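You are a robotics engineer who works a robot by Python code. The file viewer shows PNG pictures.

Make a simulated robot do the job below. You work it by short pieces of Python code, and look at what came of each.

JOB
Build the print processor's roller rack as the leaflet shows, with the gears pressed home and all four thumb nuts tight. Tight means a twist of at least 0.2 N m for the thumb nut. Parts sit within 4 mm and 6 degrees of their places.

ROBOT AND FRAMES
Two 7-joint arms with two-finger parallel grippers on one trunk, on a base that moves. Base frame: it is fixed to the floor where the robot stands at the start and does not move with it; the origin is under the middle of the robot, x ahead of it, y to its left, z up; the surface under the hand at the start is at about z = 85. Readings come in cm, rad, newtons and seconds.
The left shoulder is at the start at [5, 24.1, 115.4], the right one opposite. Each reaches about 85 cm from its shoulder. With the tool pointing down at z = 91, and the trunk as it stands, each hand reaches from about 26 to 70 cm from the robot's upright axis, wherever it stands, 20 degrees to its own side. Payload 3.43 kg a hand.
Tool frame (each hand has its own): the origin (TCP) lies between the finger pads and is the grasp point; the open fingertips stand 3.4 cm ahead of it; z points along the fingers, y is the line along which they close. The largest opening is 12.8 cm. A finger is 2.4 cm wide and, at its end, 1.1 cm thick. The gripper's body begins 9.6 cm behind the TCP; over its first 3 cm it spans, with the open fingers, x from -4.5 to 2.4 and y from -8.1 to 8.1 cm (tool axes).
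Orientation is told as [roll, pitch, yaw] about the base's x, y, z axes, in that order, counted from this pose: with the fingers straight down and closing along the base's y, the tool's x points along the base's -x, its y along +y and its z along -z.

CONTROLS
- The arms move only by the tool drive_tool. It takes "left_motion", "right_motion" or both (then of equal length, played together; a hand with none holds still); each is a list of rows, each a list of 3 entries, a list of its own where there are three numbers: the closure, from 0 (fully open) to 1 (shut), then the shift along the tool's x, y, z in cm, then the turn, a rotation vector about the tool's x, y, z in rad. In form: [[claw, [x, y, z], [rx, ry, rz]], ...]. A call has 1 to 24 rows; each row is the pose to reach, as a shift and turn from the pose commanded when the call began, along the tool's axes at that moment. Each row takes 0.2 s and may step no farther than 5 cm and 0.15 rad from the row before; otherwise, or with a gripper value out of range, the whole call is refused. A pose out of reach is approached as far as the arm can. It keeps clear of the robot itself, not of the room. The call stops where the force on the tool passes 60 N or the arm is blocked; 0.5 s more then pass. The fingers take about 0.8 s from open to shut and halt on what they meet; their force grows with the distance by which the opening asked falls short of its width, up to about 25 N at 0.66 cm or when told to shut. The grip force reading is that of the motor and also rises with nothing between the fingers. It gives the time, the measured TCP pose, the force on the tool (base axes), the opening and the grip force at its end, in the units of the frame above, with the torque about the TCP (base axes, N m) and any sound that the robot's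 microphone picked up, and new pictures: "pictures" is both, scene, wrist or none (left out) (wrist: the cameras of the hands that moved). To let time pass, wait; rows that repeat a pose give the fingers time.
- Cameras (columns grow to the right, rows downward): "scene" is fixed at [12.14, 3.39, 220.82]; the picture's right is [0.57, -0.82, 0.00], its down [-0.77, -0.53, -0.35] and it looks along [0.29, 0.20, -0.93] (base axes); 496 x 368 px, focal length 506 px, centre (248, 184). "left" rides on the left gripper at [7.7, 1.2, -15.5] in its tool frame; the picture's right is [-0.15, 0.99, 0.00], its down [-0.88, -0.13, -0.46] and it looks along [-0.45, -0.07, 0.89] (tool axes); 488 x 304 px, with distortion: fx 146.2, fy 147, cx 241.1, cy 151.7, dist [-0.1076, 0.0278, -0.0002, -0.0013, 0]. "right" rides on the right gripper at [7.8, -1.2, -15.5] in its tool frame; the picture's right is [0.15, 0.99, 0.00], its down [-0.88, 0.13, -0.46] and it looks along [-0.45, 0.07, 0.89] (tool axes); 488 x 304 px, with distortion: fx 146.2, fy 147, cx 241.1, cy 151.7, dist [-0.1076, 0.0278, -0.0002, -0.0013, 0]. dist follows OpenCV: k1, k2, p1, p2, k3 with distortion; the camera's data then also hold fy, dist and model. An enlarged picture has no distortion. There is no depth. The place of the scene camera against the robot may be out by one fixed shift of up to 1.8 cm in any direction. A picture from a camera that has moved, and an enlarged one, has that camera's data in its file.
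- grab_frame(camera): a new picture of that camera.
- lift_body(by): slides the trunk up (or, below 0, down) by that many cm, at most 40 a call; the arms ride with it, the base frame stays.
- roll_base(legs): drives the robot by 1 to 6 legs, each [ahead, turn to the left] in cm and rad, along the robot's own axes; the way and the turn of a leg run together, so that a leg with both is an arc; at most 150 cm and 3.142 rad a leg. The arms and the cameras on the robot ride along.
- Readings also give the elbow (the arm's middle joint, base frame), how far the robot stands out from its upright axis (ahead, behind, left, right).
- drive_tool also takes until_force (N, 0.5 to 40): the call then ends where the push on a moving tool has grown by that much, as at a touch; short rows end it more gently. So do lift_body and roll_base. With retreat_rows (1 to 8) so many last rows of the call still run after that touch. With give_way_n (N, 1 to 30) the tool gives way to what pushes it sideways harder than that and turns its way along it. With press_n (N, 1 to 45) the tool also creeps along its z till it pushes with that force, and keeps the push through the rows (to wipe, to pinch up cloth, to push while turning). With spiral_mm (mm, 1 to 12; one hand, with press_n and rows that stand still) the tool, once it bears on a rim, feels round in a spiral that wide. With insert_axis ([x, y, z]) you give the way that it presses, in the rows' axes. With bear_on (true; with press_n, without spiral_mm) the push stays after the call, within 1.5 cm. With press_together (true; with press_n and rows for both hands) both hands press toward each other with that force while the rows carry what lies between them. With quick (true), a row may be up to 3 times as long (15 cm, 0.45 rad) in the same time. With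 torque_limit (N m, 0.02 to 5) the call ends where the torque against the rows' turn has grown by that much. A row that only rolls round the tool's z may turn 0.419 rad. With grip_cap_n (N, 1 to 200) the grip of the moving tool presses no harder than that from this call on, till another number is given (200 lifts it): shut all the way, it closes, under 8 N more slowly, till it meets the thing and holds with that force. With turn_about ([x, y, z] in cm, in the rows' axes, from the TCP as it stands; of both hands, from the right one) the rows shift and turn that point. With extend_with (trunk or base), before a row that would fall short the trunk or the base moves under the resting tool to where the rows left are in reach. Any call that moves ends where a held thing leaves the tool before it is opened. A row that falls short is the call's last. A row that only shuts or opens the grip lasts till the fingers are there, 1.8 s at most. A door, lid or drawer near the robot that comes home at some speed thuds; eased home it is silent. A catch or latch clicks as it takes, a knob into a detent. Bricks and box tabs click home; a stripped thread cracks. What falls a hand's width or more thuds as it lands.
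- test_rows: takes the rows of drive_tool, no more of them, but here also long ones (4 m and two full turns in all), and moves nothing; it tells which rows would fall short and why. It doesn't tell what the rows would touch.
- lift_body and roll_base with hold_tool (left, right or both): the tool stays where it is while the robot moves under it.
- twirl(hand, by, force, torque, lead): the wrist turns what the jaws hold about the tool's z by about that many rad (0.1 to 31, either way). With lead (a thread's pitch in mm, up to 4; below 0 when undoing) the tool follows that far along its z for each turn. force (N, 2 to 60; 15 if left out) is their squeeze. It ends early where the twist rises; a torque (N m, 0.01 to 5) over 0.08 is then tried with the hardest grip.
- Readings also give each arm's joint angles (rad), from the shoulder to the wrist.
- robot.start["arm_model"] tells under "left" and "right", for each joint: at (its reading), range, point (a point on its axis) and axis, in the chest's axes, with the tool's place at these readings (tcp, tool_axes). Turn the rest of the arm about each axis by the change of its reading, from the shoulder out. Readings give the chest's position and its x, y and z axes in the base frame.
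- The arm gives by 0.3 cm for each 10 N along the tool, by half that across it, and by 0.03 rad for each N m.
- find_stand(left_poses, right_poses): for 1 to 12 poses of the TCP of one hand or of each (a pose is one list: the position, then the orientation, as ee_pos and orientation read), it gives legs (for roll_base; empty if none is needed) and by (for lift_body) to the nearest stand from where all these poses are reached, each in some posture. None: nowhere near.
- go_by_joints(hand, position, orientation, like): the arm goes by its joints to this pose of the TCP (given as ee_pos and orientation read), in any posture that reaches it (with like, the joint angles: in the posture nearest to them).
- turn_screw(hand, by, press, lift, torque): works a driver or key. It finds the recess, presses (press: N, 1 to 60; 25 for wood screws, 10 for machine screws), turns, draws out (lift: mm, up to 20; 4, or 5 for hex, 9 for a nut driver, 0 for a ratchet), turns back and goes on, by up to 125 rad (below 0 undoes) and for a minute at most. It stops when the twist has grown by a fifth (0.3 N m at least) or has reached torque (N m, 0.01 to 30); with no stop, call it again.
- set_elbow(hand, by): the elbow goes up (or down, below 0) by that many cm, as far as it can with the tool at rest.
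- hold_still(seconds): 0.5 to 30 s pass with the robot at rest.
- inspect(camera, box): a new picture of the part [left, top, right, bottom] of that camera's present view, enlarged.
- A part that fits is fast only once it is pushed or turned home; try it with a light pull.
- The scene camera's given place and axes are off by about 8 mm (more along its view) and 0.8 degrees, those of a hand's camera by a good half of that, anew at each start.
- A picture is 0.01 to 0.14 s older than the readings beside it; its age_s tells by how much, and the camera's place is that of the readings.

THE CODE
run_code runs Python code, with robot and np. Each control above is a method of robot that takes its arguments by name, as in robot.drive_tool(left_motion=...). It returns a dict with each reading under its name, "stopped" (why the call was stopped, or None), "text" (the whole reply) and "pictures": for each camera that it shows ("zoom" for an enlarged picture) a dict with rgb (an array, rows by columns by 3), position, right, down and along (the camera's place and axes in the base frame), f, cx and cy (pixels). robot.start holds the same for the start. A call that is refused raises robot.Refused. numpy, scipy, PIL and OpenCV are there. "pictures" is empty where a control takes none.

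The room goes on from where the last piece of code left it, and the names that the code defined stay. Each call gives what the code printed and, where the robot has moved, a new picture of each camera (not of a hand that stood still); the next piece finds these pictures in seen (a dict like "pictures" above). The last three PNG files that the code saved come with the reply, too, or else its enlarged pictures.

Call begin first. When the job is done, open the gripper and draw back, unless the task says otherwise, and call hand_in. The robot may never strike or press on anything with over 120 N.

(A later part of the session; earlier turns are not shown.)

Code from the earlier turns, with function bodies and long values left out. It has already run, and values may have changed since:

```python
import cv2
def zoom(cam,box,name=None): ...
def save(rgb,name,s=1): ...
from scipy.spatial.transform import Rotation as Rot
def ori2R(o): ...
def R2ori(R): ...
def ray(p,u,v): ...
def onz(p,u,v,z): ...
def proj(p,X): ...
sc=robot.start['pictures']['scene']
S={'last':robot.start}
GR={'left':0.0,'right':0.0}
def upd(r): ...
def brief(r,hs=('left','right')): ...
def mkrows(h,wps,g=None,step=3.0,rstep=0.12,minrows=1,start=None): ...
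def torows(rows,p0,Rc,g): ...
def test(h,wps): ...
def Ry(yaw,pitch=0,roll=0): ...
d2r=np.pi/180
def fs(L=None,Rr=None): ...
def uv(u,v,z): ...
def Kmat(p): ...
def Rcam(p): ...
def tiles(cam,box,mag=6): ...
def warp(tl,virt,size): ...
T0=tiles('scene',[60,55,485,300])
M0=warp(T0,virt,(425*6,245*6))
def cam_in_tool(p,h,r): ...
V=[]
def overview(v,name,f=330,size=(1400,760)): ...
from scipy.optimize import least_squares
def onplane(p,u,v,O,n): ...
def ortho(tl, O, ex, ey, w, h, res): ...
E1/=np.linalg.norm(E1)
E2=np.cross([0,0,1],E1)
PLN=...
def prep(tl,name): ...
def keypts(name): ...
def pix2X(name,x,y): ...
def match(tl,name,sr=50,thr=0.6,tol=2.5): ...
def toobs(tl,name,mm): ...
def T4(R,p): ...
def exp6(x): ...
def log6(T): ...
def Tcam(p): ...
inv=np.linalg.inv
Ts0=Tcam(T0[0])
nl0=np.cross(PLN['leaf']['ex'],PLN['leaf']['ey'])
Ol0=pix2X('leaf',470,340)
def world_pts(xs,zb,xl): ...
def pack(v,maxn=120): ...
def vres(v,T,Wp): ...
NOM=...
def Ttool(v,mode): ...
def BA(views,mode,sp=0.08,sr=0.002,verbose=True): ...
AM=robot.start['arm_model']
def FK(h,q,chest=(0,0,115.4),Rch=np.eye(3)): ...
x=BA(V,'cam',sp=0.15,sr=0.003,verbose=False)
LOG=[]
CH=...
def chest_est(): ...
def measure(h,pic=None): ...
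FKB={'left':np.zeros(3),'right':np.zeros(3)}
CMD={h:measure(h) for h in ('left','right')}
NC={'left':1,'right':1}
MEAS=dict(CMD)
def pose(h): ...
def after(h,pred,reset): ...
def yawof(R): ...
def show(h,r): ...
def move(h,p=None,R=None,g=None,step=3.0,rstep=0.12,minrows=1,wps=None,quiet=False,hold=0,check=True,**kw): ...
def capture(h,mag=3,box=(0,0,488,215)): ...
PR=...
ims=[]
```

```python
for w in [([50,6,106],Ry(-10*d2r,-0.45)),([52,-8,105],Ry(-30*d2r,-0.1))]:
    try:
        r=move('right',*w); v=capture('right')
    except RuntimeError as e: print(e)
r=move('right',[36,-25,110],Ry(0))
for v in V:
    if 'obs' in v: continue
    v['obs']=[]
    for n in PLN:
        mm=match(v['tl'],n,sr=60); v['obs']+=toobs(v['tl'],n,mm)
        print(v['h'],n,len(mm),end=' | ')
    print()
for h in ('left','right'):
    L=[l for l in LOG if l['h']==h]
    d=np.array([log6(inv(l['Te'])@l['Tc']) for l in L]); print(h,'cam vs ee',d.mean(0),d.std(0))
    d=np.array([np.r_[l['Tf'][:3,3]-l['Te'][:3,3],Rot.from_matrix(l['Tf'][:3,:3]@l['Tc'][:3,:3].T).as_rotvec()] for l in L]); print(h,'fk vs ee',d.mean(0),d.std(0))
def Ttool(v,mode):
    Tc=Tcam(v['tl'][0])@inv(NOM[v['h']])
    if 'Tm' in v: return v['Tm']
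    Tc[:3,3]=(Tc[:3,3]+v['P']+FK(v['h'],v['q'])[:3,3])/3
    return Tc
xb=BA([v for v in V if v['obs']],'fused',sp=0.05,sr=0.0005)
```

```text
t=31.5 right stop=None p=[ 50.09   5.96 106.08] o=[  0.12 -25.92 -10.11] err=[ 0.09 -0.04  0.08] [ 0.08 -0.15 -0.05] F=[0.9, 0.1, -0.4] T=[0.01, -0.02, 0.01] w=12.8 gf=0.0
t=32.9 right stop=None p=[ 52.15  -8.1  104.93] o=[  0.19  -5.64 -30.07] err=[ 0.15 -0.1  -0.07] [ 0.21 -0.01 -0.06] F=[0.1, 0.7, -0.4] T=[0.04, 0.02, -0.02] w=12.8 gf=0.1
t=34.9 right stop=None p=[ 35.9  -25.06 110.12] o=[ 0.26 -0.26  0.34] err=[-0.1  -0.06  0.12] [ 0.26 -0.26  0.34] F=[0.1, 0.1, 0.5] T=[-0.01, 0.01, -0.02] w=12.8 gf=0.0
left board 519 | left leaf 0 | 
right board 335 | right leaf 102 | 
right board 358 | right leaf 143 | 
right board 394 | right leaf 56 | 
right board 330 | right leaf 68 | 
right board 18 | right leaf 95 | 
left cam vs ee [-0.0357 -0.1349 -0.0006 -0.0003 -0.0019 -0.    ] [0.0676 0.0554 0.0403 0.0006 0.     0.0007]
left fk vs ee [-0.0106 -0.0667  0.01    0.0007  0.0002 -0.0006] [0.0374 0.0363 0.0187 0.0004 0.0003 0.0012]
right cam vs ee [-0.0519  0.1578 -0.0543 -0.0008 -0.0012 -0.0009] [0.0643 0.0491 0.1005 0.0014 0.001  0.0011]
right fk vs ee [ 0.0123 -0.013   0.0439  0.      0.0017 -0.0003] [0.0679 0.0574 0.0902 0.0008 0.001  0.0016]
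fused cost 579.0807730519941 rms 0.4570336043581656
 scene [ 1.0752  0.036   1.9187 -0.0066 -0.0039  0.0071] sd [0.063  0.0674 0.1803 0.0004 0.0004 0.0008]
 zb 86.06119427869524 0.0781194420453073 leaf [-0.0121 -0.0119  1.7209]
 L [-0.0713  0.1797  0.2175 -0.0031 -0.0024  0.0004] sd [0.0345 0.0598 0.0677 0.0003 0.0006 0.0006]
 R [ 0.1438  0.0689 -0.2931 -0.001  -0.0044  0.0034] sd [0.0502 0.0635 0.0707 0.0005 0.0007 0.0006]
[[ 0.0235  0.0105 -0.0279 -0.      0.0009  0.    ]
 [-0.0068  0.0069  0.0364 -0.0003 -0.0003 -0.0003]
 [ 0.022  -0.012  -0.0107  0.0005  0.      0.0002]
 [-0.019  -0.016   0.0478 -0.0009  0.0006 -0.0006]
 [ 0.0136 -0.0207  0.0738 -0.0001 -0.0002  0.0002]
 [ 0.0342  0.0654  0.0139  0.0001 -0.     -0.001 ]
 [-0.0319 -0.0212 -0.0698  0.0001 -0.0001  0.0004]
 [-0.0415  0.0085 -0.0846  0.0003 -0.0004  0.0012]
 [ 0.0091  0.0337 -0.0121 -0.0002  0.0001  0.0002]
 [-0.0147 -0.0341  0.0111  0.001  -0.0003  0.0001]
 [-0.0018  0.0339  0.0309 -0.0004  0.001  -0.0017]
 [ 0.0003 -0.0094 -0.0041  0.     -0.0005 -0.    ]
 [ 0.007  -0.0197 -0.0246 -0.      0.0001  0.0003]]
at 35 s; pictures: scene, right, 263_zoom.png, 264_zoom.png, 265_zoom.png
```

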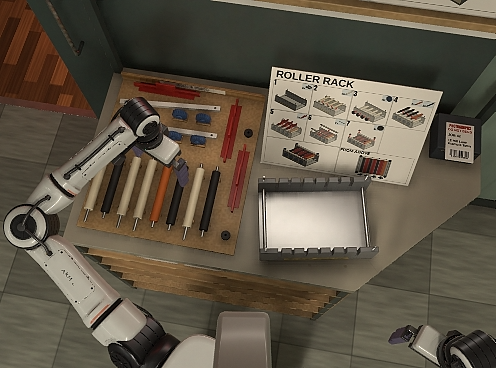

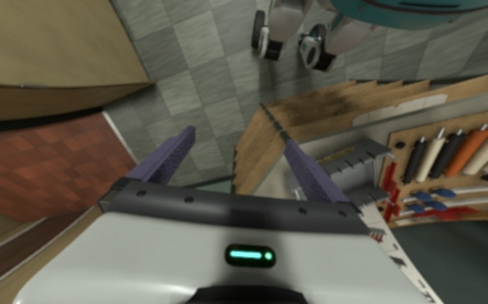

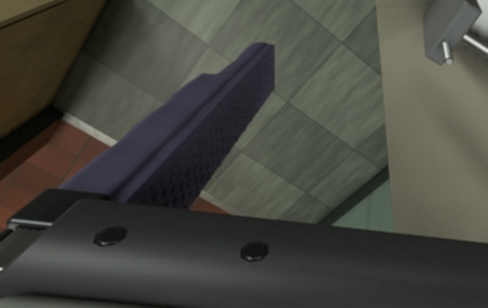

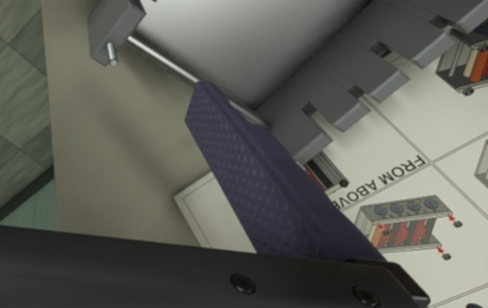

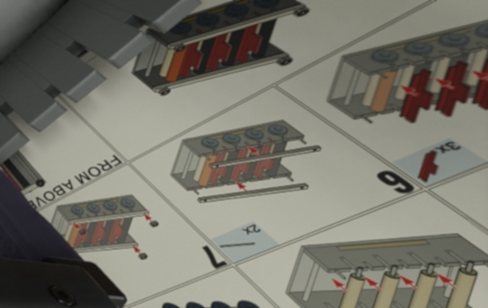

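```python
OLD={h:NOM[h].copy() for h in NOM}
for h in ('left','right'):
    prs=[(T4(ori2R(v['o']),v['P']),Tcam(v['tl'][0])) for v in V[:7] if v['h']==h]+[(l['Te'],l['cam']) for l in LOG if l['h']==h]+[(T4(ori2R(robot.start[h+'_orientation']),robot.start[h+'_ee_pos']),Tcam(robot.start['pictures'][h]))]
    d=np.array([log6(inv(a)@b@inv(OLD[h])) for a,b in prs]); dr=d[:,3:].mean(0)
    Rn=Rot.from_rotvec(dr).as_matrix()@OLD[h][:3,:3]
    pp=np.array([(b[:3,:3]@Rn.T).T@(b[:3,3]-a[:3,3]) for a,b in prs])
    print(h,len(prs),dr,pp.mean(0),pp.std(0)); print(Rn.T)
    NOM[h]=T4(Rn,pp.mean(0))
pm=(NOM['left'][:3,3]+NOM['right'][:3,3]*[1,-1,1])/2; NOM['left'][:3,3]=pm; NOM['right'][:3,3]=pm*[1,-1,1]
def Ttool(v,mode):
    Tc=Tcam(v['tl'][0])@inv(NOM[v['h']])
    Tc[:3,3]=(Tc[:3,3]+v['P']+FK(v['h'],v['q'])[:3,3])/3
    return Tc
xb=BA(V,'fused',sp=0.05,sr=0.0005)
HE={'left':NOM['left']@exp6(xb[10:16]),'right':NOM['right']@exp6(xb[16:22])}
TS=Ts0@exp6(xb[:6]); ZB=xb[6]
def setpose(p,T):
    q=dict(p); q['position']=T[:3,3]; q['right'],q['down'],q['along']=T[:3,0],T[:3,1],T[:3,2]; return q
for i,v in enumerate(V):
    v['T']=Ttool(v,'')@exp6(xb[22+6*i:28+6*i]); v['ct']=[setpose(p,v['T']@HE[v['h']]) for p in v['tl']]
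C0=[setpose(p,TS) for p in T0]
for h in CMD: CMD[h]=measure(h); MEAS[h]=CMD[h]
def gridimg(im,x0,x1,y0,y1,res,step=1,lab=2,flipx=False):
    # x axis runs x0->x1 left to right, y axis y0->y1 bottom to top
    im=np.ascontiguousarray(im.copy()); H,W=im.shape[:2]; ov=im.copy()
    sx=np.sign(x1-x0); sy=np.sign(y1-y0)
    for k in range(int(np.ceil(min(x0,x1)/step)),int(np.floor(max(x0,x1)/step))+1):
        x=int(round((k*step-x0)*sx*res)); cv2.line(ov,(x,0),(x,H),(0,255,255),1)
        if k%lab==0: cv2.putText(im,f'{k*step:g}',(x+2,12),0,0.42,(255,255,0),1,cv2.LINE_AA); cv2.putText(ov,f'{k*step:g}',(x+2,12),0,0.42,(255,255,0),1,cv2.LINE_AA)
    for k in range(int(np.ceil(min(y0,y1)/step)),int(np.floor(max(y0,y1)/step))+1):
        y=int(round((y1-k*step)*sy*res)); cv2.line(ov,(0,y),(W,y),(0,255,255),1)
        if k%lab==0: cv2.putText(im,f'{k*step:g}',(2,y-2),0,0.42,(255,255,0),1,cv2.LINE_AA); cv2.putText(ov,f'{k*step:g}',(2,y-2),0,0.42,(255,255,0),1,cv2.LINE_AA)
    return cv2.addWeighted(im,0.75,ov,0.25,0)
def UV(u,v,z): return u*E1+v*E2+np.array([0,0,z])
def toUV(p): return np.array([p@E1,p@E2,p[2]])
def topUV(tl,u0,u1,v0,v1,z,res,step=1,lab=2,gain=1.3):
    im,_=ortho(tl,UV(u0,v1,z),-E2,E1,v1-v0,u1-u0,res)
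    return gridimg(np.clip(im*gain,0,255).astype(np.uint8),v1,v0,u0,u1,res,step,lab)
save(topUV(C0,40,94,4,52,ZB+1.2,24,step=2,lab=1),'a.png')
```

```text
left 10 [ 0.0004 -0.0012 -0.0001] [  7.742    1.0971 -15.5234] [0.1204 0.1035 0.0739]
[[-0.1463  0.9892  0.0005]
 [-0.8804 -0.1299 -0.4561]
 [-0.4511 -0.0671  0.8899]]
right 8 [-0.0006 -0.0011 -0.0013] [  7.7714  -1.0594 -15.5395] [0.0639 0.0462 0.0953]
[[ 0.1476  0.989  -0.0007]
 [-0.8803  0.1311 -0.456 ]
 [-0.4509  0.0679  0.89  ]]
fused cost 579.1714977082052 rms 0.4570987242879216
 scene [ 1.0725  0.0367  1.9166 -0.0066 -0.0039  0.0071] sd [0.063  0.0674 0.1804 0.0004 0.0004 0.0008]
 zb 86.06148983166617 0.07853269653253854 leaf [-0.0122 -0.0119  1.723 ]
 L [ 0.0167  0.1781  0.2463 -0.0031 -0.0024  0.0004] sd [0.0346 0.0603 0.068  0.0003 0.0006 0.0006]
 R [ 0.054   0.0188 -0.2952 -0.001  -0.0044  0.0034] sd [0.0501 0.0638 0.071  0.0005 0.0007 0.0006]
[[ 0.0235  0.0119 -0.0276 -0.      0.0009  0.    ]
 [-0.0075  0.0084  0.0369 -0.0003 -0.0003 -0.0003]
 [ 0.0228 -0.0111 -0.0105  0.0005  0.      0.0002]
 [-0.0182 -0.0159  0.0472 -0.0009  0.0006 -0.0006]
 [ 0.014  -0.0196  0.0733 -0.0001 -0.0002  0.0001]
 [ 0.0353  0.0641  0.0143  0.0001 -0.     -0.001 ]
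 [-0.0318 -0.0227 -0.0693  0.0001 -0.0001  0.0004]
 [-0.0455  0.0055 -0.0904  0.0003 -0.0004  0.0012]
 [ 0.0097  0.0314 -0.0126 -0.0002  0.0001  0.0002]
 [-0.0169 -0.0342  0.0124  0.0011 -0.0003  0.0001]
 [ 0.0008  0.0316  0.0317 -0.0004  0.001  -0.0017]
 [-0.0009 -0.0088 -0.0038  0.     -0.0005 -0.    ]
 [ 0.007  -0.0172 -0.0266 -0.      0.0001  0.0003]]
at 35 s; pictures: a.png
```

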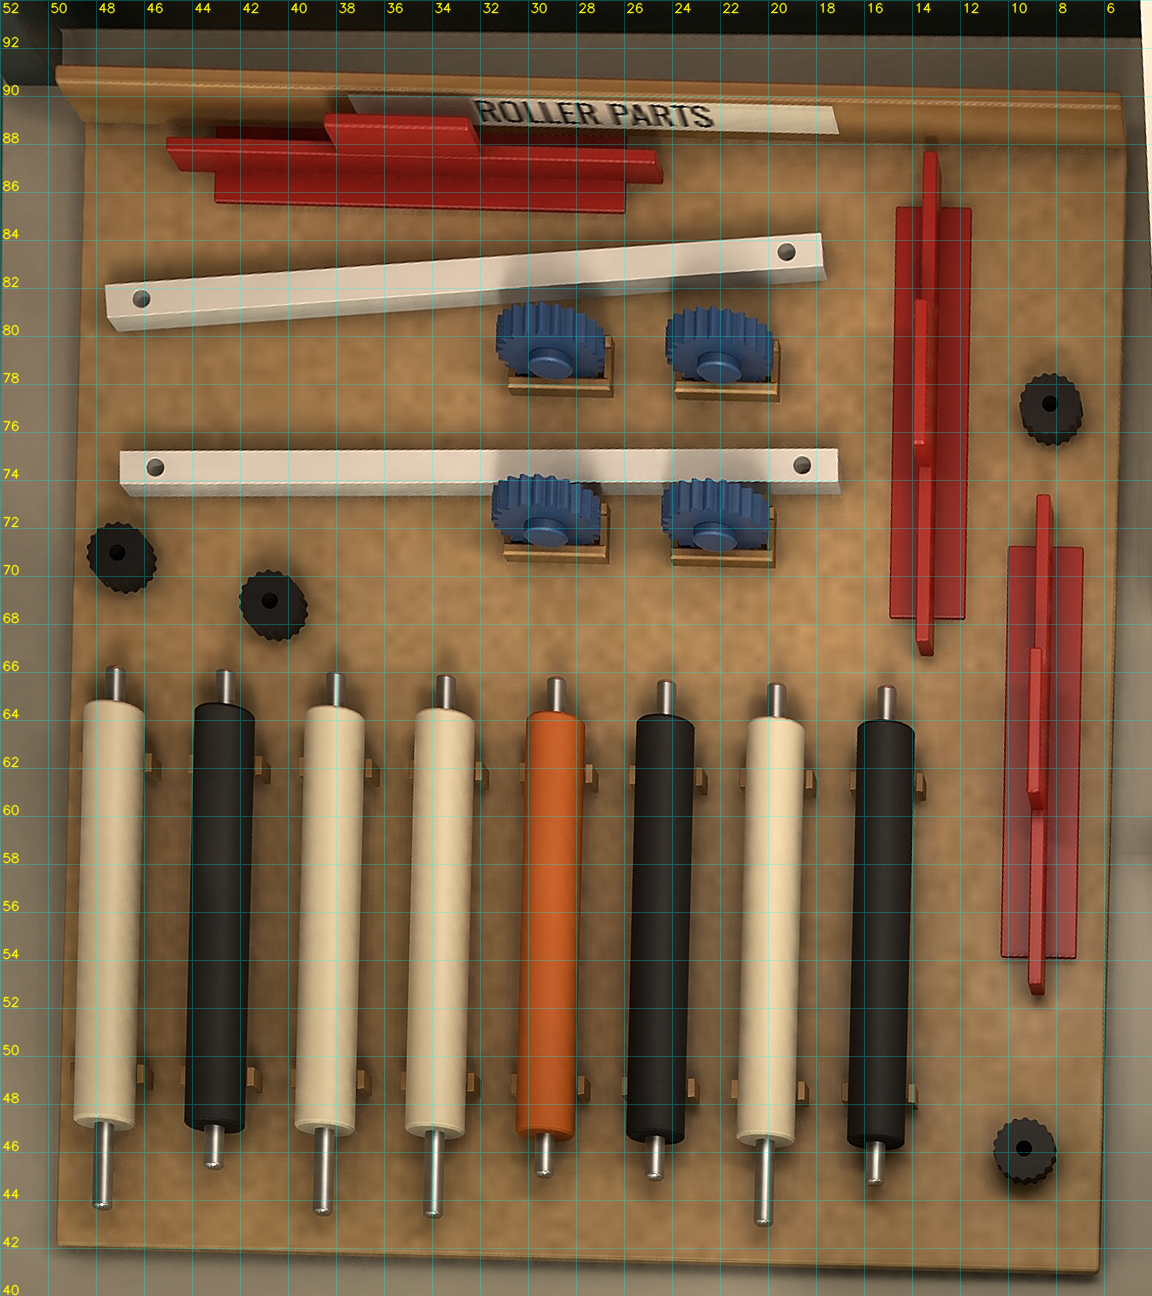

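```python
def tri(obs):
    A=np.zeros((3,3)); b=np.zeros(3)
    for o,d in obs:
        M=np.eye(3)-np.outer(d,d); A+=M; b+=M@o
    X=np.linalg.solve(A,b); return X,[np.linalg.norm(np.cross(X-o,d)) for o,d in obs]
def vcam(C,X,half,px,up=(0,0,1)):
    a=np.asarray(X,float)-C; D=np.linalg.norm(a); a/=D; r=np.cross(a,up); r/=np.linalg.norm(r); d=np.cross(a,r)
    return dict(position=C,right=r,down=d,along=a,f=px/2/half*D,cx=px/2,cy=px/2)
RK={'c':np.array([55.2,10.2,0]),'ang':35.2*d2r}
def rax():
    a=RK['ang']; return np.array([np.cos(a),np.sin(a),0]),np.array([-np.sin(a),np.cos(a),0])
def RP(a,b,z):
    A,B=rax(); return RK['c']+a*A+b*B+np.array([0,0,z])
def toR(p):
    A,B=rax(); d=p-RK['c']; return np.array([d@A,d@B,p[2]])
def topR(tl,a0,a1,b0,b1,z,res,step=1,lab=1,gain=1.3):
    A,B=rax(); im,_=ortho(tl,RP(a0,b1,z),-B,A,b1-b0,a1-a0,res)
    return gridimg(np.clip(im*gain,0,255).astype(np.uint8),b1,b0,a0,a1,res,step,lab)
def frontR(tl,a,b0,b1,z0,z1,res,step=1,lab=1,gain=1.5):
    A,B=rax(); im,_=ortho(tl,RP(a,b1,z0),-B,np.array([0,0,1.]),b1-b0,z1-z0,res)
    return gridimg(np.clip(im*gain,0,255).astype(np.uint8),b1,b0,z0,z1,res,step,lab)
def sideR(tl,b,a0,a1,z0,z1,res,step=1,lab=1,gain=1.5):
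    A,B=rax(); im,_=ortho(tl,RP(a0,b,z0),A,np.array([0,0,1.]),a1-a0,z1-z0,res)
    return gridimg(np.clip(im*gain,0,255).astype(np.uint8),a0,a1,z0,z1,res,step,lab)
ims=[topR(t,-13,13,-18,18,93,21,step=2) for t in (C0,V[10]['ct'],V[4]['ct'],V[9]['ct'])]
save(np.vstack([np.hstack(ims[:2]),np.hstack(ims[2:])]),'a.png')
```

```text
at 35 s; pictures: a.png
```

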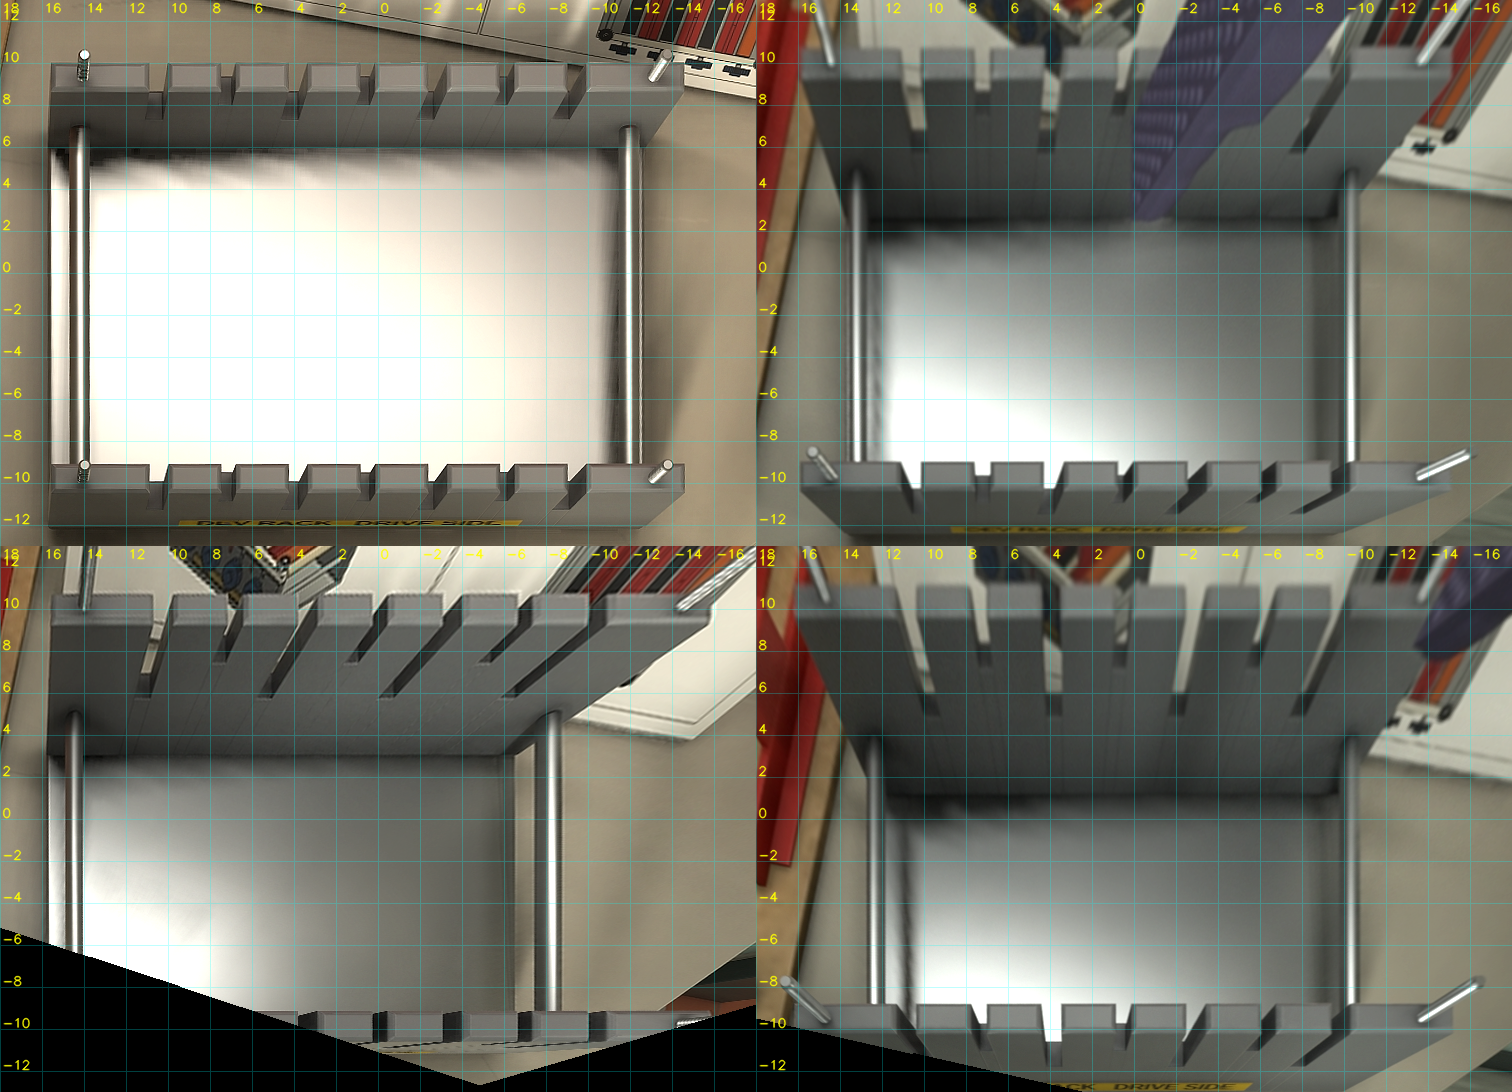

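```python
def cam_T(h): return TS if h=='scene' else MEAS[h]@HE[h]
RAW={'scene':{k:sc[k] for k in ('f','cx','cy')},'left':{k:robot.start['pictures']['left'][k] for k in ('f','fy','cx','cy','dist')},'right':{k:robot.start['pictures']['right'][k] for k in ('f','fy','cx','cy','dist')}}
def grab(cam,pts,mag=6,pad=4):
    T=cam_T(cam); q=proj(setpose(RAW[cam],T),np.array(pts))
    box=[q[:,0].min()-pad,q[:,1].min()-pad,q[:,0].max()+pad,q[:,1].max()+pad]
    return [setpose(p,T) for p in tiles(cam,box,mag)]
def look(cam,X,half,px=700,mag=None,up=(0,0,1),gain=1.3):
    T=cam_T(cam); C=T[:3,3]
    if isinstance(up,str): up=-T[:3,1] if up=='cam' else T[:3,1]
    vc=vcam(C,X,half,px,up)
    pts=[np.asarray(X)+half*(a*vc['right']+b*vc['down']) for a in(-1,0,1) for b in(-1,0,1)]
    if mag is None: mag=float(np.clip(vc['f']/RAW[cam]['f'],1.5,6))
    tl=grab(cam,pts,mag,pad=1)
    o=warp(tl,vc,(px,px)); o['rgb']=np.clip(o['rgb']*float(gain),0,255).astype(np.uint8); o['tl']=tl; return o
a=look('left',[12,8,35],40,700,up=(1,0,0)); b=look('right',[12,0,35],40,700,up=(1,0,0))
save(np.hstack([a['rgb'],b['rgb']]),'a.png')
```

```text
at 35 s; pictures: a.png
```

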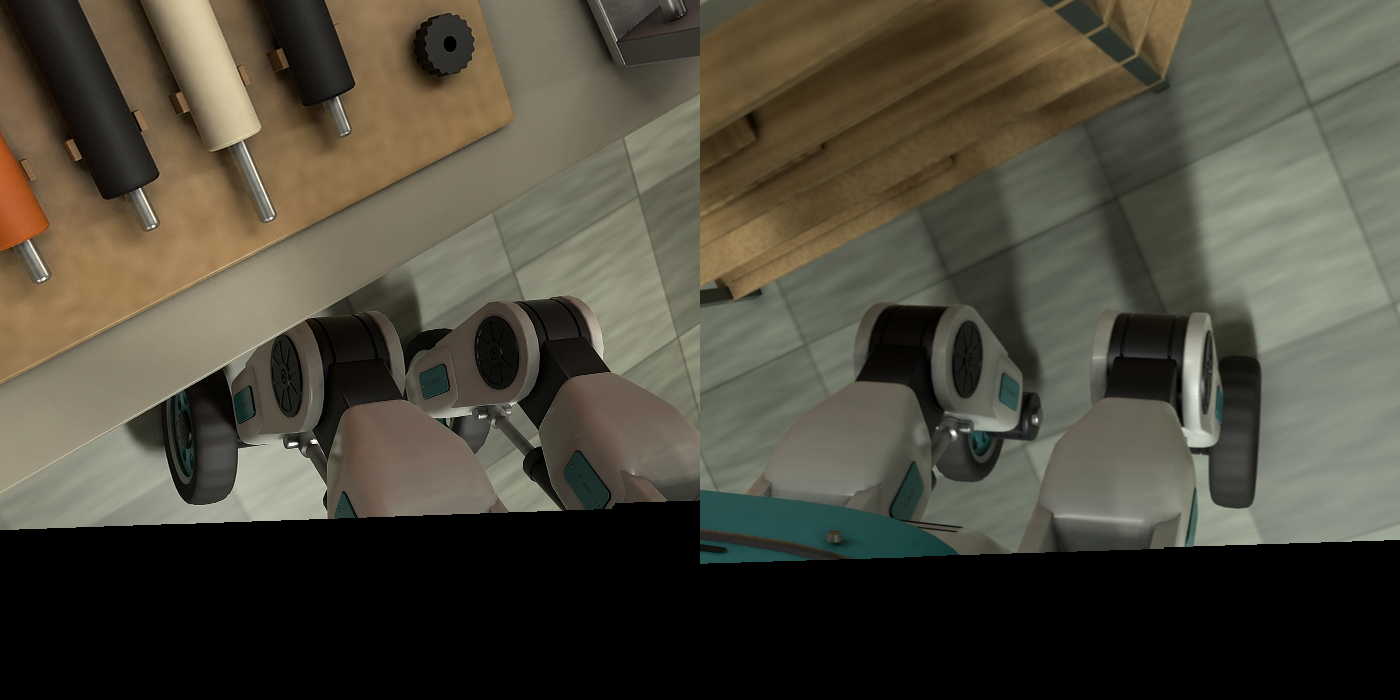

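```python
print('R knee front',tri([ray(a,545,298),ray(b,450,315)]))
print('L knee front',tri([ray(a,340,315),ray(b,215,305)]))
print('L wheel hub',onz(a,185,430,10),'front',onz(a,200,365,10))
print('R wheel',onz(b,545,358,10),onz(b,540,505,10))
print('cabinet foot',toUV(onz(b,462,90,0)),toUV(onz(b,35,298,8)))
print('table edge',toUV(onz(a,0,492,85.3)),toUV(onz(a,698,98,85.3)))
for (u,v_) in [(86.8,35),(82.5,32.5),(79,29)]:
    for yaw in (25,-65):
        print(u,v_,yaw,end=' '); fs([list(UV(u,v_,91))+[0,0,yaw*d2r]])
```

```text
R knee front (array([ 17.6306, -12.7828,  43.2918]), [np.float64(0.15082362953955528), np.float64(0.15082362953955572)])
L knee front (array([17.6514, 12.9213, 42.9807]), [np.float64(0.0172310938395148), np.float64(0.017231093839508)])
L wheel hub [-2.8795 21.2029 10.    ] front [ 6.0373 18.758  10.    ]
R wheel [  7.8007 -20.5158  10.    ] [-13.2141 -20.6212  10.    ]
cabinet foot [ 37.8009 -25.1568   0.    ] [38.2871 50.292   8.    ]
table edge [37.8903 35.0509 85.3   ] [37.3466 -5.6866 85.3   ]
86.8 35 25 legs [[0.0, 1.494], [97.79, 0.0], [0.0, -2.541]] by 0.0 -> x,y,h 7.4 97.2 -59.8  u,v 47.8 84.9
86.8 35 -65 legs [[0.0, 1.494], [97.79, 0.0], [0.0, -2.541]] by 0.0 -> x,y,h 7.4 97.2 -59.8  u,v 47.8 84.9
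82.5 32.5 25 legs [[0.0, -1.571], [-15.0, 0.0], [0.0, 1.047]] by 0.0 -> x,y,h 0.2 14.6 -29.9  u,v 6.4 13.2
82.5 32.5 -65 legs [[0.0, -1.571], [-15.0, 0.0], [0.0, 1.047]] by 0.0 -> x,y,h 0.2 14.6 -29.9  u,v 6.4 13.2
79 29 25 legs [[0.0, -1.571], [-15.0, 0.0], [0.0, 1.047]] by 0.0 -> x,y,h 0.2 14.6 -29.9  u,v 6.4 13.2
79 29 -65 legs [[0.0, -1.571], [-15.0, 0.0], [0.0, 1.047]] by 0.0 -> x,y,h 0.2 14.6 -29.9  u,v 6.4 13.2
at 35 s; pictures: scene
```

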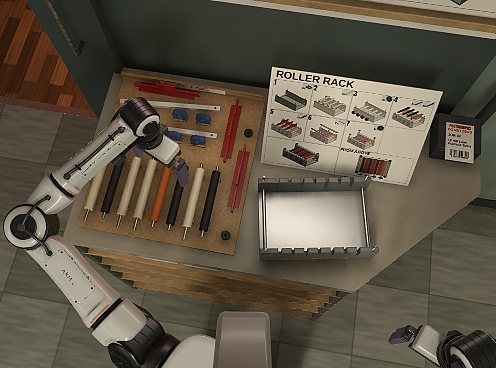

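```python
def base(legs,**kw):
    r=upd(robot.roll_base(legs=legs,**kw)); CH['reset']=True
    for h in ('left','right'): after(h,None,True)
    c=np.array(r['chest position']); ax=np.array(r['chest axes'])
    print('t',r['time_s'],'stopped',r['stopped'],'base',r['robot x, y, heading'],'chest',c,'uv',toUV(c),'head',np.arctan2(ax[0,1],ax[0,0])/d2r,r['stands out'])
    for l in r['text'].split('\n'):
        k=l.split(':')[0]
        if (k not in S['keys'] and not l.startswith('at ') and 'allow a turn' not in l): print('   >>',l)
    return r
r=base([[0,62*d2r],[9.5,0]])
if not r['stopped']: r=base([[0,-66*d2r]])
print(CMD['left'][:3,3],CMD['right'][:3,3])
```

```text
t 39.1 stopped None base [4.21, 8.53, 1.103] chest [  4.42   8.61 115.4 ] uv [  7.6474   5.9317 115.4   ] head 63.16589637977567 [44.6, 28.0, 59.6, 55.6]
t 42.4 stopped None base [4.21, 8.24, -0.042] chest [  4.41   8.61 115.4 ] uv [  7.6384   5.9359 115.4   ] head -2.613488766323963 [44.5, 28.0, 59.7, 55.6]
[ 46.4558  54.6435 105.931 ] [ 38.9145 -18.2645 110.0653]
at 42 s; pictures: scene, right, left
```

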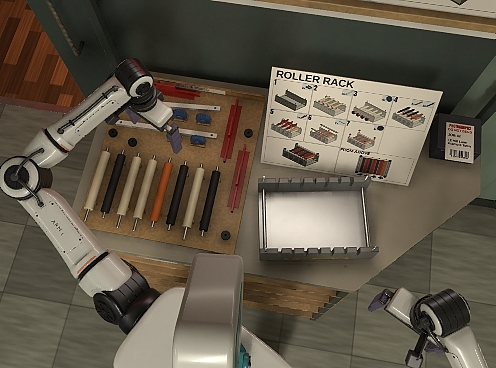

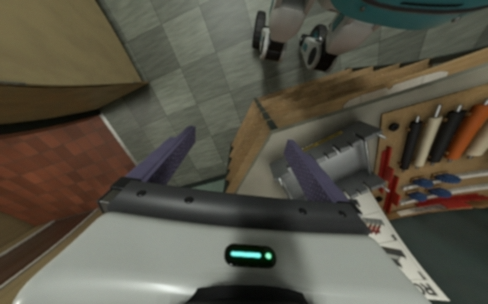

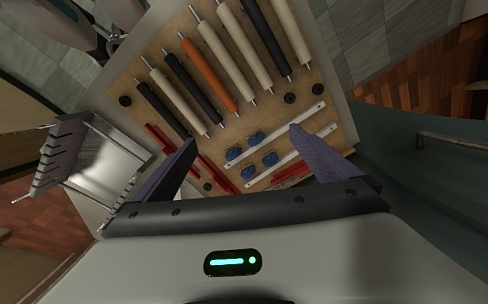

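```python
nl=nl0+xb[7]*PLN['leaf']['ex']+xb[8]*PLN['leaf']['ey']; nl/=np.linalg.norm(nl); Ol=Ol0+xb[9]*nl0
exl=np.cross([0,0,1],nl); exl/=np.linalg.norm(exl)
if exl@PLN['leaf']['ex']<0: exl=-exl
eyl=np.cross(nl,exl)
Oc=onplane(setpose(M0,TS),722/.6,389/.6,Ol,nl); print('leaf BL',toUV(Oc),'TL',toUV(onplane(setpose(M0,TS),764/.6,43/.6,Ol,nl)),'BR',toUV(onplane(setpose(M0,TS),1255/.6,470/.6,Ol,nl)),'TR',toUV(onplane(setpose(M0,TS),1378/.6,132/.6,Ol,nl)))
PLN={'board':dict(O=UV(40,52,ZB),ex=-E2,ey=E1,w=48,h=50,res=20,half=18),'leaf':dict(O=Oc-2*exl-2*eyl,ex=exl,ey=eyl,w=47,h=34,res=20,half=24)}
REF={n:prep(C0,n) for n in PLN}; KP={n:keypts(n) for n in PLN}
WP={n:np.array([pix2X(n,x,y) for x,y in KP[n]]) for n in PLN}
def localize(h,tl,names=('board','leaf'),verbose=True):
    v={'obs':[]}
    for n in names: v['obs']+=toobs(tl,n,match(tl,n,sr=20,tol=1.5))
    if len(v['obs'])<20: print('few matches'); return None
    pack(v,300); T0_=MEAS[h]
    def f(e): return np.r_[vres(v,T0_@exp6(e)@HE[h],WP),e[:3]/0.1,e[3:]/0.0006]
    s=least_squares(f,np.zeros(6),loss='soft_l1'); T=T0_@exp6(s.x)
    if verbose: print('loc',len(v['obs']),'seen-meas',T[:3,3]-T0_[:3,3],s.x[3:],'rms',np.sqrt(np.mean(s.fun**2)),'seen-cmd',T[:3,3]-CMD[h][:3,3])
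    return T
def fullview(h,mag=3): return [setpose(p,cam_T(h)) for p in tiles(h,(0,0,488,215),mag)]
tl=fullview('left'); localize('left',tl)
r=move('left',UV(68,25.5,98),Ry(25*d2r,-0.45))
tl=fullview('left'); T=localize('left',tl)
a=look('left',UV(75,25.5,88),8,900); save(a['rgb'],'a.png')
```

```text
leaf BL [68.9836  3.3826 85.5894] TL [ 84.055    3.2635 111.6776] BR [ 68.7679 -38.618   85.8708] TR [ 83.6888 -38.5645 111.6958]
loc 641 seen-meas [ 0.0478 -0.02    0.0791] [ 0.0014 -0.0006  0.0011] rms 0.42787839143871637 seen-cmd [ 0.0478 -0.02    0.0791]
t=44.1 left stop=None p=[50.98 51.74 98.16] o=[ -0.17 -25.91  25.27] err=[ 0.15 -0.13  0.16] [-0.08 -0.18  0.2 ] F=[0.5, -0.4, 0.1] T=[-0.01, 0.02, 0.0] w=12.8 gf=0.1
loc 596 seen-meas [0.0003 0.0178 0.0265] [ 0.0012 -0.     -0.0004] rms 0.43667360725955534 seen-cmd [ 0.0761 -0.0482  0.1064]
at 44 s; pictures: scene, left, a.png
```

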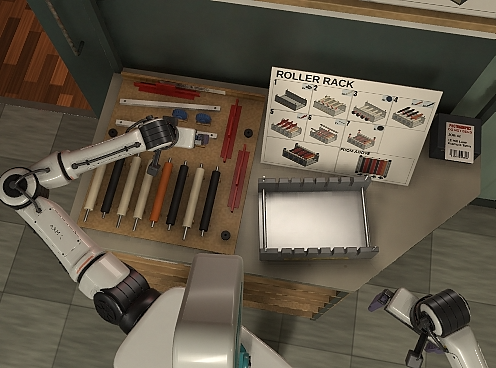

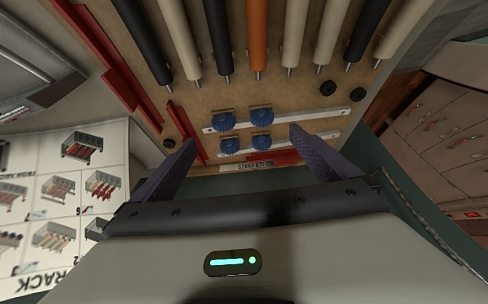

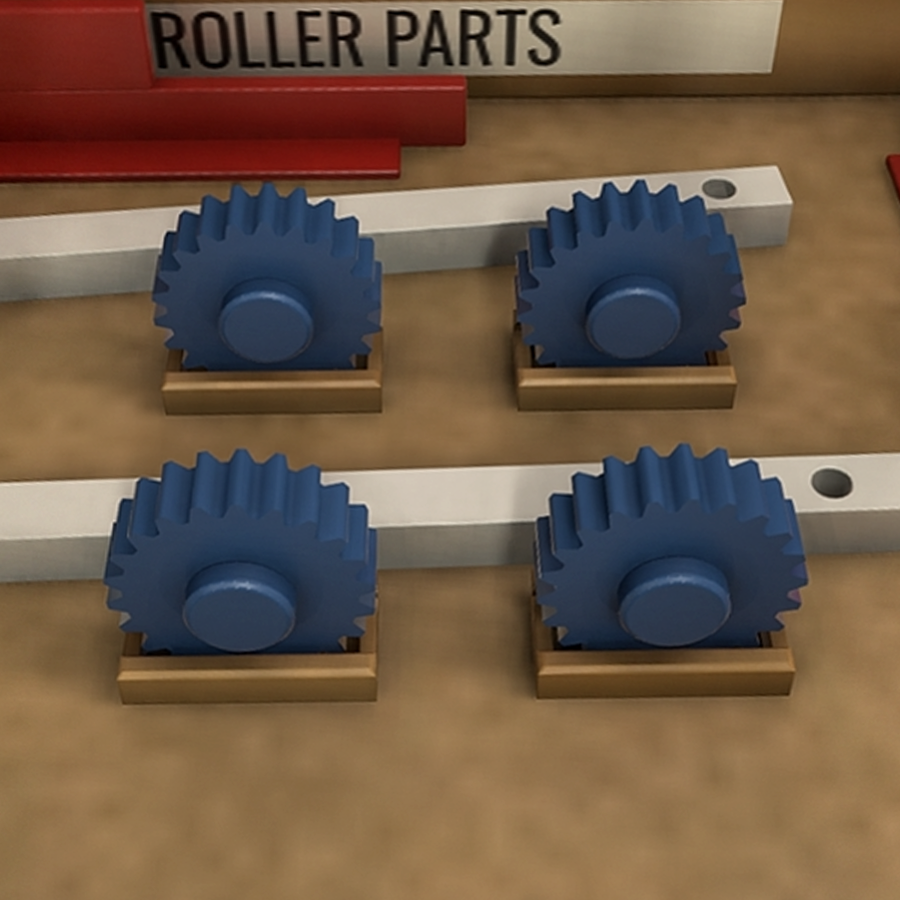

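```python
def retile(tl,h,T): return [setpose(p,T@HE[h]) for p in tl]
VW={}
VW['gearF']=retile(a['tl'],'left',T); VW['gearF_full']=retile(tl,'left',T)
r=move('left',UV(72,22,99),Ry(-65*d2r,0))
tl=fullview('left'); T=localize('left',tl); VW['gearS_full']=retile(tl,'left',T)
a=look('left',UV(75,25.5,88),8,900,up=E1); save(a['rgb'],'a.png'); VW['gearS']=retile(a['tl'],'left',T)
r=move('left',wps=[(RP(-6,12,104),Ry(35*d2r,0)),(RP(-8,6,101),Ry(35*d2r,-0.35))])
tl=fullview('left'); T=localize('left',tl)
if T is None: T=MEAS['left']
VW['rk1_full']=retile(tl,'left',T)
a=look('left',RP(-10,3,91),16,1100); save(a['rgb'],'b.png'); VW['rk1']=retile(a['tl'],'left',T)
```

```text
t=47.3 left stop=None p=[55.96 50.29 98.91] o=[  0.01  -0.1  -65.01] err=[ 0.03 -0.1  -0.09] [-0.09 -0.05 -0.01] F=[-0.2, -0.8, 0.4] T=[0.0, 0.0, -0.03] w=12.8 gf=0.1
loc 450 seen-meas [-0.0163  0.059   0.0935] [0.0001 0.0004 0.0012] rms 0.5631062245669435 seen-cmd [ 0.0008 -0.0073  0.0357]
Traceback (most recent call last):
  File "code25", line 7, in <module>
    r=move('left',wps=[(RP(-6,12,104),Ry(35*d2r,0)),(RP(-8,6,101),Ry(35*d2r,-0.35))])
  File "code16", line 49, in move
    if 'every row is in reach' not in tr['text']: raise RuntimeError('not moved: '+tr['text'])
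                                                  ^^^^^^^^^^^^^^^^^^^^^^^^^^^^^^^^^^^^^^^^^^^^
RuntimeError: not moved: left hand would fall short: row 1, 2 (row 1: joint 1, 2 at its end (1 is at the shoulder); short by 0.9 cm and 0.035 rad; another posture of the arm reaches the last pose; with extend_with the robot looks for a place from which the rows are in reach)
at 47 s; pictures: scene, left, a.png
```

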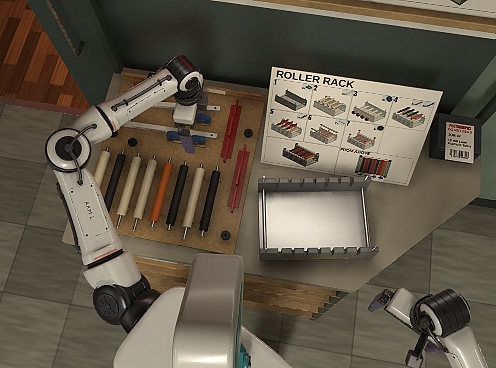

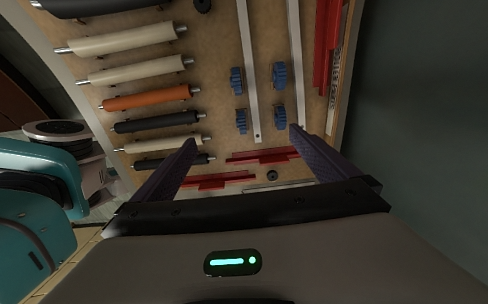

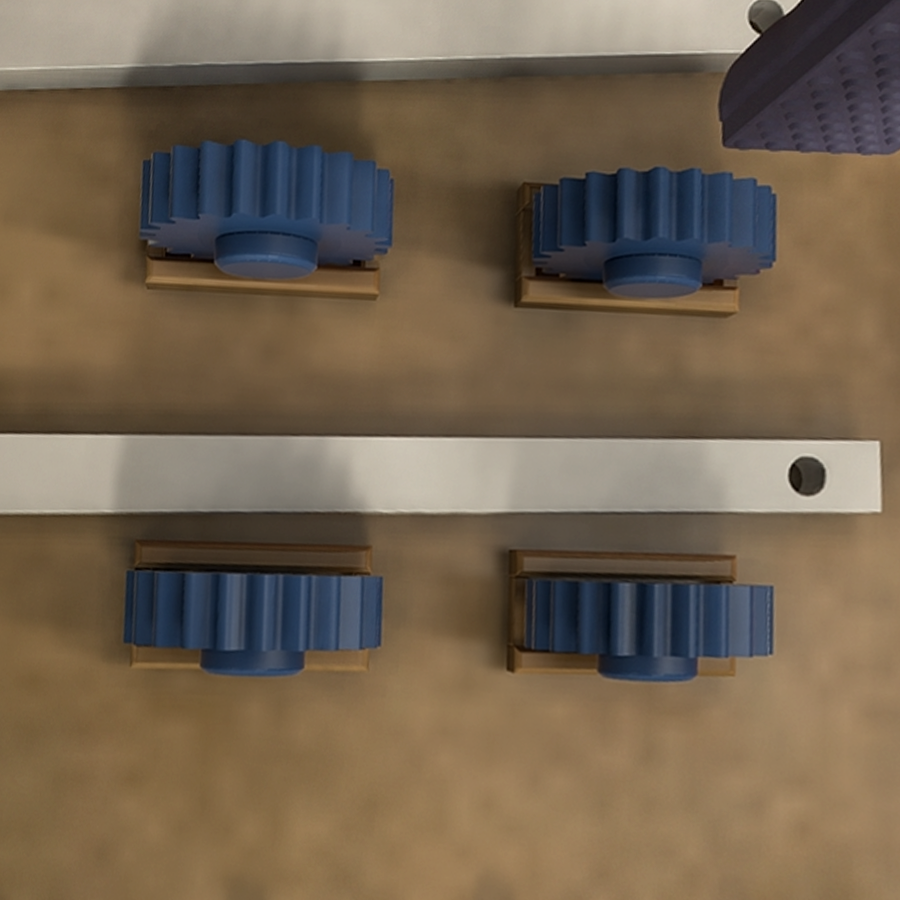

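```python
def FKfull(h,q,c,Rch):
    m=AM[h]; T=T4(Rch,c); pts=[]
    for i in range(7):
        a=np.array(m['axis'][i],float); a/=np.linalg.norm(a); p=np.array(m['point'][i])
        pts.append((T@np.r_[p,1])[:3])
        R=Rot.from_rotvec(a*(q[i]-m['at'][i])).as_matrix(); T=T@T4(R,p-R@p)
    return np.array(pts)
def IK(h,p,R,q0,ez=None,c=None,Rch=None):
    if c is None: c,Rch=chest_est()
    rg=np.array(AM[h]['range'])
    def f(q):
        T=FK(h,q,c,Rch); e=np.r_[T[:3,3]-p,30*Rot.from_matrix(T[:3,:3]@R.T).as_rotvec(),0.05*(q-q0)]
        if ez is not None: e=np.r_[e,0.2*(FKfull(h,q,c,Rch)[3,2]-ez)]
        return e
    s=least_squares(f,np.clip(q0,rg[:,0]+.01,rg[:,1]-.01),bounds=(rg[:,0],rg[:,1]))
    return s.x,np.linalg.norm(s.fun[:6]),FKfull(h,s.x,c,Rch)[3]
print(S['last']['left_joint angles'],S['last']['left_elbow'])
q0=np.array([2.2,0.8,-1.6,1.7,2.0,-1.6,0.5])
for p,y in [(UV(50,45,110),25),(UV(56,47,90),25),(UV(55,15,90),25),(UV(79,29,91),25),(RP(0,10,93),35),(RP(0,-10,93),35),(RP(-12,10,93),35),(RP(-10,14,99),35),(RP(10,14,99),35),(RP(-10,-14,99),35)]:
    print(p.round(1),*IK('left',p,Ry(y*d2r),q0,ez=122))
```

```text
[-0.887, 2.161, 0.756, 1.388, 1.969, -1.433, -0.862] [26.49, 56.34, 125.89]
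[ 26.3  61.9 110. ] [ 1.2022  2.1068 -0.7662  1.9266  1.9349 -1.9442  0.4474] 8.224131815605964e-05 [ -1.4202  60.3625 121.9944]
[30.9 66.3 90. ] [ 1.0064  2.0121 -1.2934  1.8648  1.729  -1.2768  0.345 ] 6.383902783391583e-05 [  2.3592  61.6812 121.992 ]
[43.5 36.9 90. ] [ 2.1181  1.1217 -2.277   2.1173  1.6654 -1.2808  1.382 ] 0.00024313429074822378 [ 25.0197  59.0472 121.9974]
[59.3 59.7 91. ] [ 1.9823  0.9079 -2.4622  0.9584  2.1153 -1.2874  0.3396] 0.0003863950895733404 [ 30.5258  55.1841 121.9924]
[49.4 18.4 93. ] [ 1.8341  0.5433 -1.863   1.7821  1.7623 -1.3772  1.8439] 0.0002184369407305131 [ 37.8022  45.5666 122.0005]
[61.  2. 93.] [ 1.8408 -0.2622 -2.3059  0.6642  2.385  -1.342   1.3818] 0.0013018861143088694 [ 38.8157  21.6364 121.9885]
[39.6 11.5 93. ] [ 1.8108  0.3889 -1.7723  2.0154  1.7276 -1.3794  2.2458] 0.00030612401268732126 [ 39.5482  41.0342 122.0008]
[39.  15.9 99. ] [ 1.8151  0.5581 -1.5737  2.1034  1.8138 -1.5747  2.2023] 0.0002838588963174206 [ 37.6345  45.9096 122.0021]
[55.3 27.4 99. ] [ 1.8534  0.7032 -1.748   1.5835  1.7854 -1.5766  1.5187] 0.0001357893604193996 [ 35.2984  49.844  122.0013]
[55.1 -7.  99. ] [ 1.8051 -0.4014 -1.8015  0.5644  1.957  -1.5805  1.6003] 0.24514423385104464 [ 36.894   17.2862 121.4004]
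at 47 s; pictures: none, as the robot has not moved
```

```python
r=move('left',wps=[(UV(66,25,106),None),([42,50,113],Ry(10*d2r))])
print(S['last']['left_joint angles'],S['last']['left_elbow'])
q,e,el=IK('left',np.array([44,42,112.]),Ry(20*d2r),np.array([2.0,1.0,-1.6,1.9,2.0,-1.9,0.9]),ez=124); print(q,e,el)
def gojoints(h,p,R,like):
    r=upd(robot.go_by_joints(hand=h,position=[float(a) for a in p],orientation=[float(a) for a in R2ori(R)],like=[float(a) for a in like]))
    after(h,T4(R,p),bool(r['stopped'])); show(h,r); print(r[h+'_joint angles'],r[h+'_elbow']); return r
r=gojoints('left',np.array([44,42,112.]),Ry(20*d2r),q)
for p,y in [(UV(56,47,90),25),(UV(55,15,90),25),(UV(79,29,91),25),(RP(0,10,93),35),(RP(0,-10,93),35),(RP(-12,10,93),35),(RP(-10,14,99),35)]:
    test('left',[(p+[0,0,12],Ry(y*d2r)),(p,None)])
```

```text
t=50.7 left stop=None p=[ 41.94  50.   113.02] o=[ 0.03 -0.21 10.03] err=[-0.06 -0.    0.02] [ 0.06 -0.2   0.03] F=[-0.1, -0.3, 0.0] T=[0.0, -0.02, -0.01] w=12.8 gf=0.1
[-0.188, 1.925, 0.611, 1.766, 2.011, -1.873, 0.628] [15.38, 61.07, 126.74]
[ 2.2628  1.1706 -1.7487  1.8313  1.9608 -1.9425  1.1057] 7.533958203228246e-05 [ 22.6063  59.6521 123.9977]
t=55.7 left stop=None p=[ 44.    41.97 111.95] o=[-0.01 -0.07 19.96] err=[-0.   -0.03 -0.05] [ 0.01 -0.07 -0.04] F=[0.4, -0.5, -0.9] T=[-0.03, 0.02, 0.01] w=12.8 gf=0.0
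[2.217, 1.175, -1.693, 1.834, 1.95, -1.958, 1.112] [22.86, 59.82, 123.64]
left hand would fall short: row 1, 2 (row 1: joint 1, 6 at its end (1 is at the shoulder); short by 17.0 cm and 0.052 rad; another posture of the arm reaches the last pose; with extend_with the robot looks for a place from which the rows are in reach)
every row is in reach
every row is in reach
every row is in reach
every row is in reach
every row is in reach
every row is in reach
at 56 s; pictures: scene, left
```

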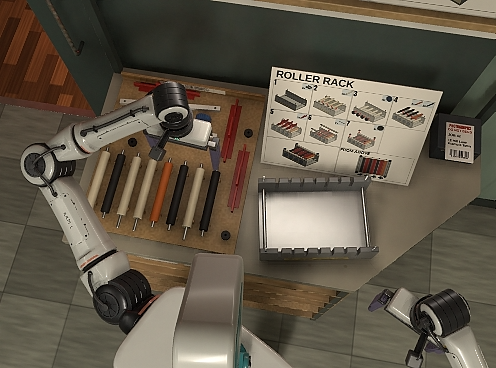

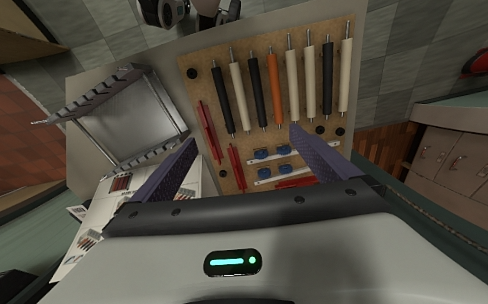

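```python
r=move('left',wps=[(RP(-4,12,106),Ry(30*d2r,0)),(RP(-6,2,102),Ry(35*d2r,-0.4))])
tl=fullview('left'); T=localize('left',tl)
if T is None: T=MEAS['left']
VW['rk1_full']=retile(tl,'left',T)
VW['rk1']=retile(grab('left',[RP(a,b,z) for a in(-11,11) for b in(-16,17) for z in (85,97)],5),'left',T)
r=move('left',RP(6,1,103),Ry(35*d2r,0.0))
tl=fullview('left'); T=localize('left',tl)
if T is None: T=MEAS['left']
VW['rk2_full']=retile(tl,'left',T)
VW['rk2']=retile(grab('left',[RP(a,b,z) for a in(-11,11) for b in(-16,17) for z in (93,97)],4),'left',T)
ims=[topR(t,-12,12,-16,17,93.9,23,step=1,lab=2) for t in (C0,VW['rk1'],VW['rk2'],V[4]['ct'])]
save(np.vstack([np.hstack(ims[:2]),np.hstack(ims[2:])]),'a.png')
save(frontR(VW['rk1'],-10.1,-16,17,84,98,45),'b.png')
```

```text
t=58.8 left stop=None p=[ 49.07   8.3  102.02] o=[  0.28 -23.02  34.98] err=[-0.07 -0.07  0.02] [0.27 0.06 0.09] F=[-0.2, 0.4, -0.1] T=[-0.03, 0.03, 0.03] w=12.8 gf=0.0
loc 455 seen-meas [-0.0604  0.0824 -0.0492] [-0.0002 -0.0006  0.0009] rms 0.3121806115958357 seen-cmd [-0.1124  0.0271 -0.0377]
t=60.2 left stop=None p=[ 59.64  14.42 102.98] o=[ 0.15  0.23 34.83] err=[ 0.12 -0.05 -0.02] [-0.01  0.28 -0.17] F=[0.9, -0.6, 0.8] T=[0.02, -0.02, 0.04] w=12.8 gf=0.0
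loc 599 seen-meas [-0.0796  0.0801 -0.0027] [0.0001 0.0006 0.0012] rms 0.29409511370741265 seen-cmd [ 0.0082  0.0397 -0.0182]
at 60 s; pictures: scene, left, a.png, b.png
```

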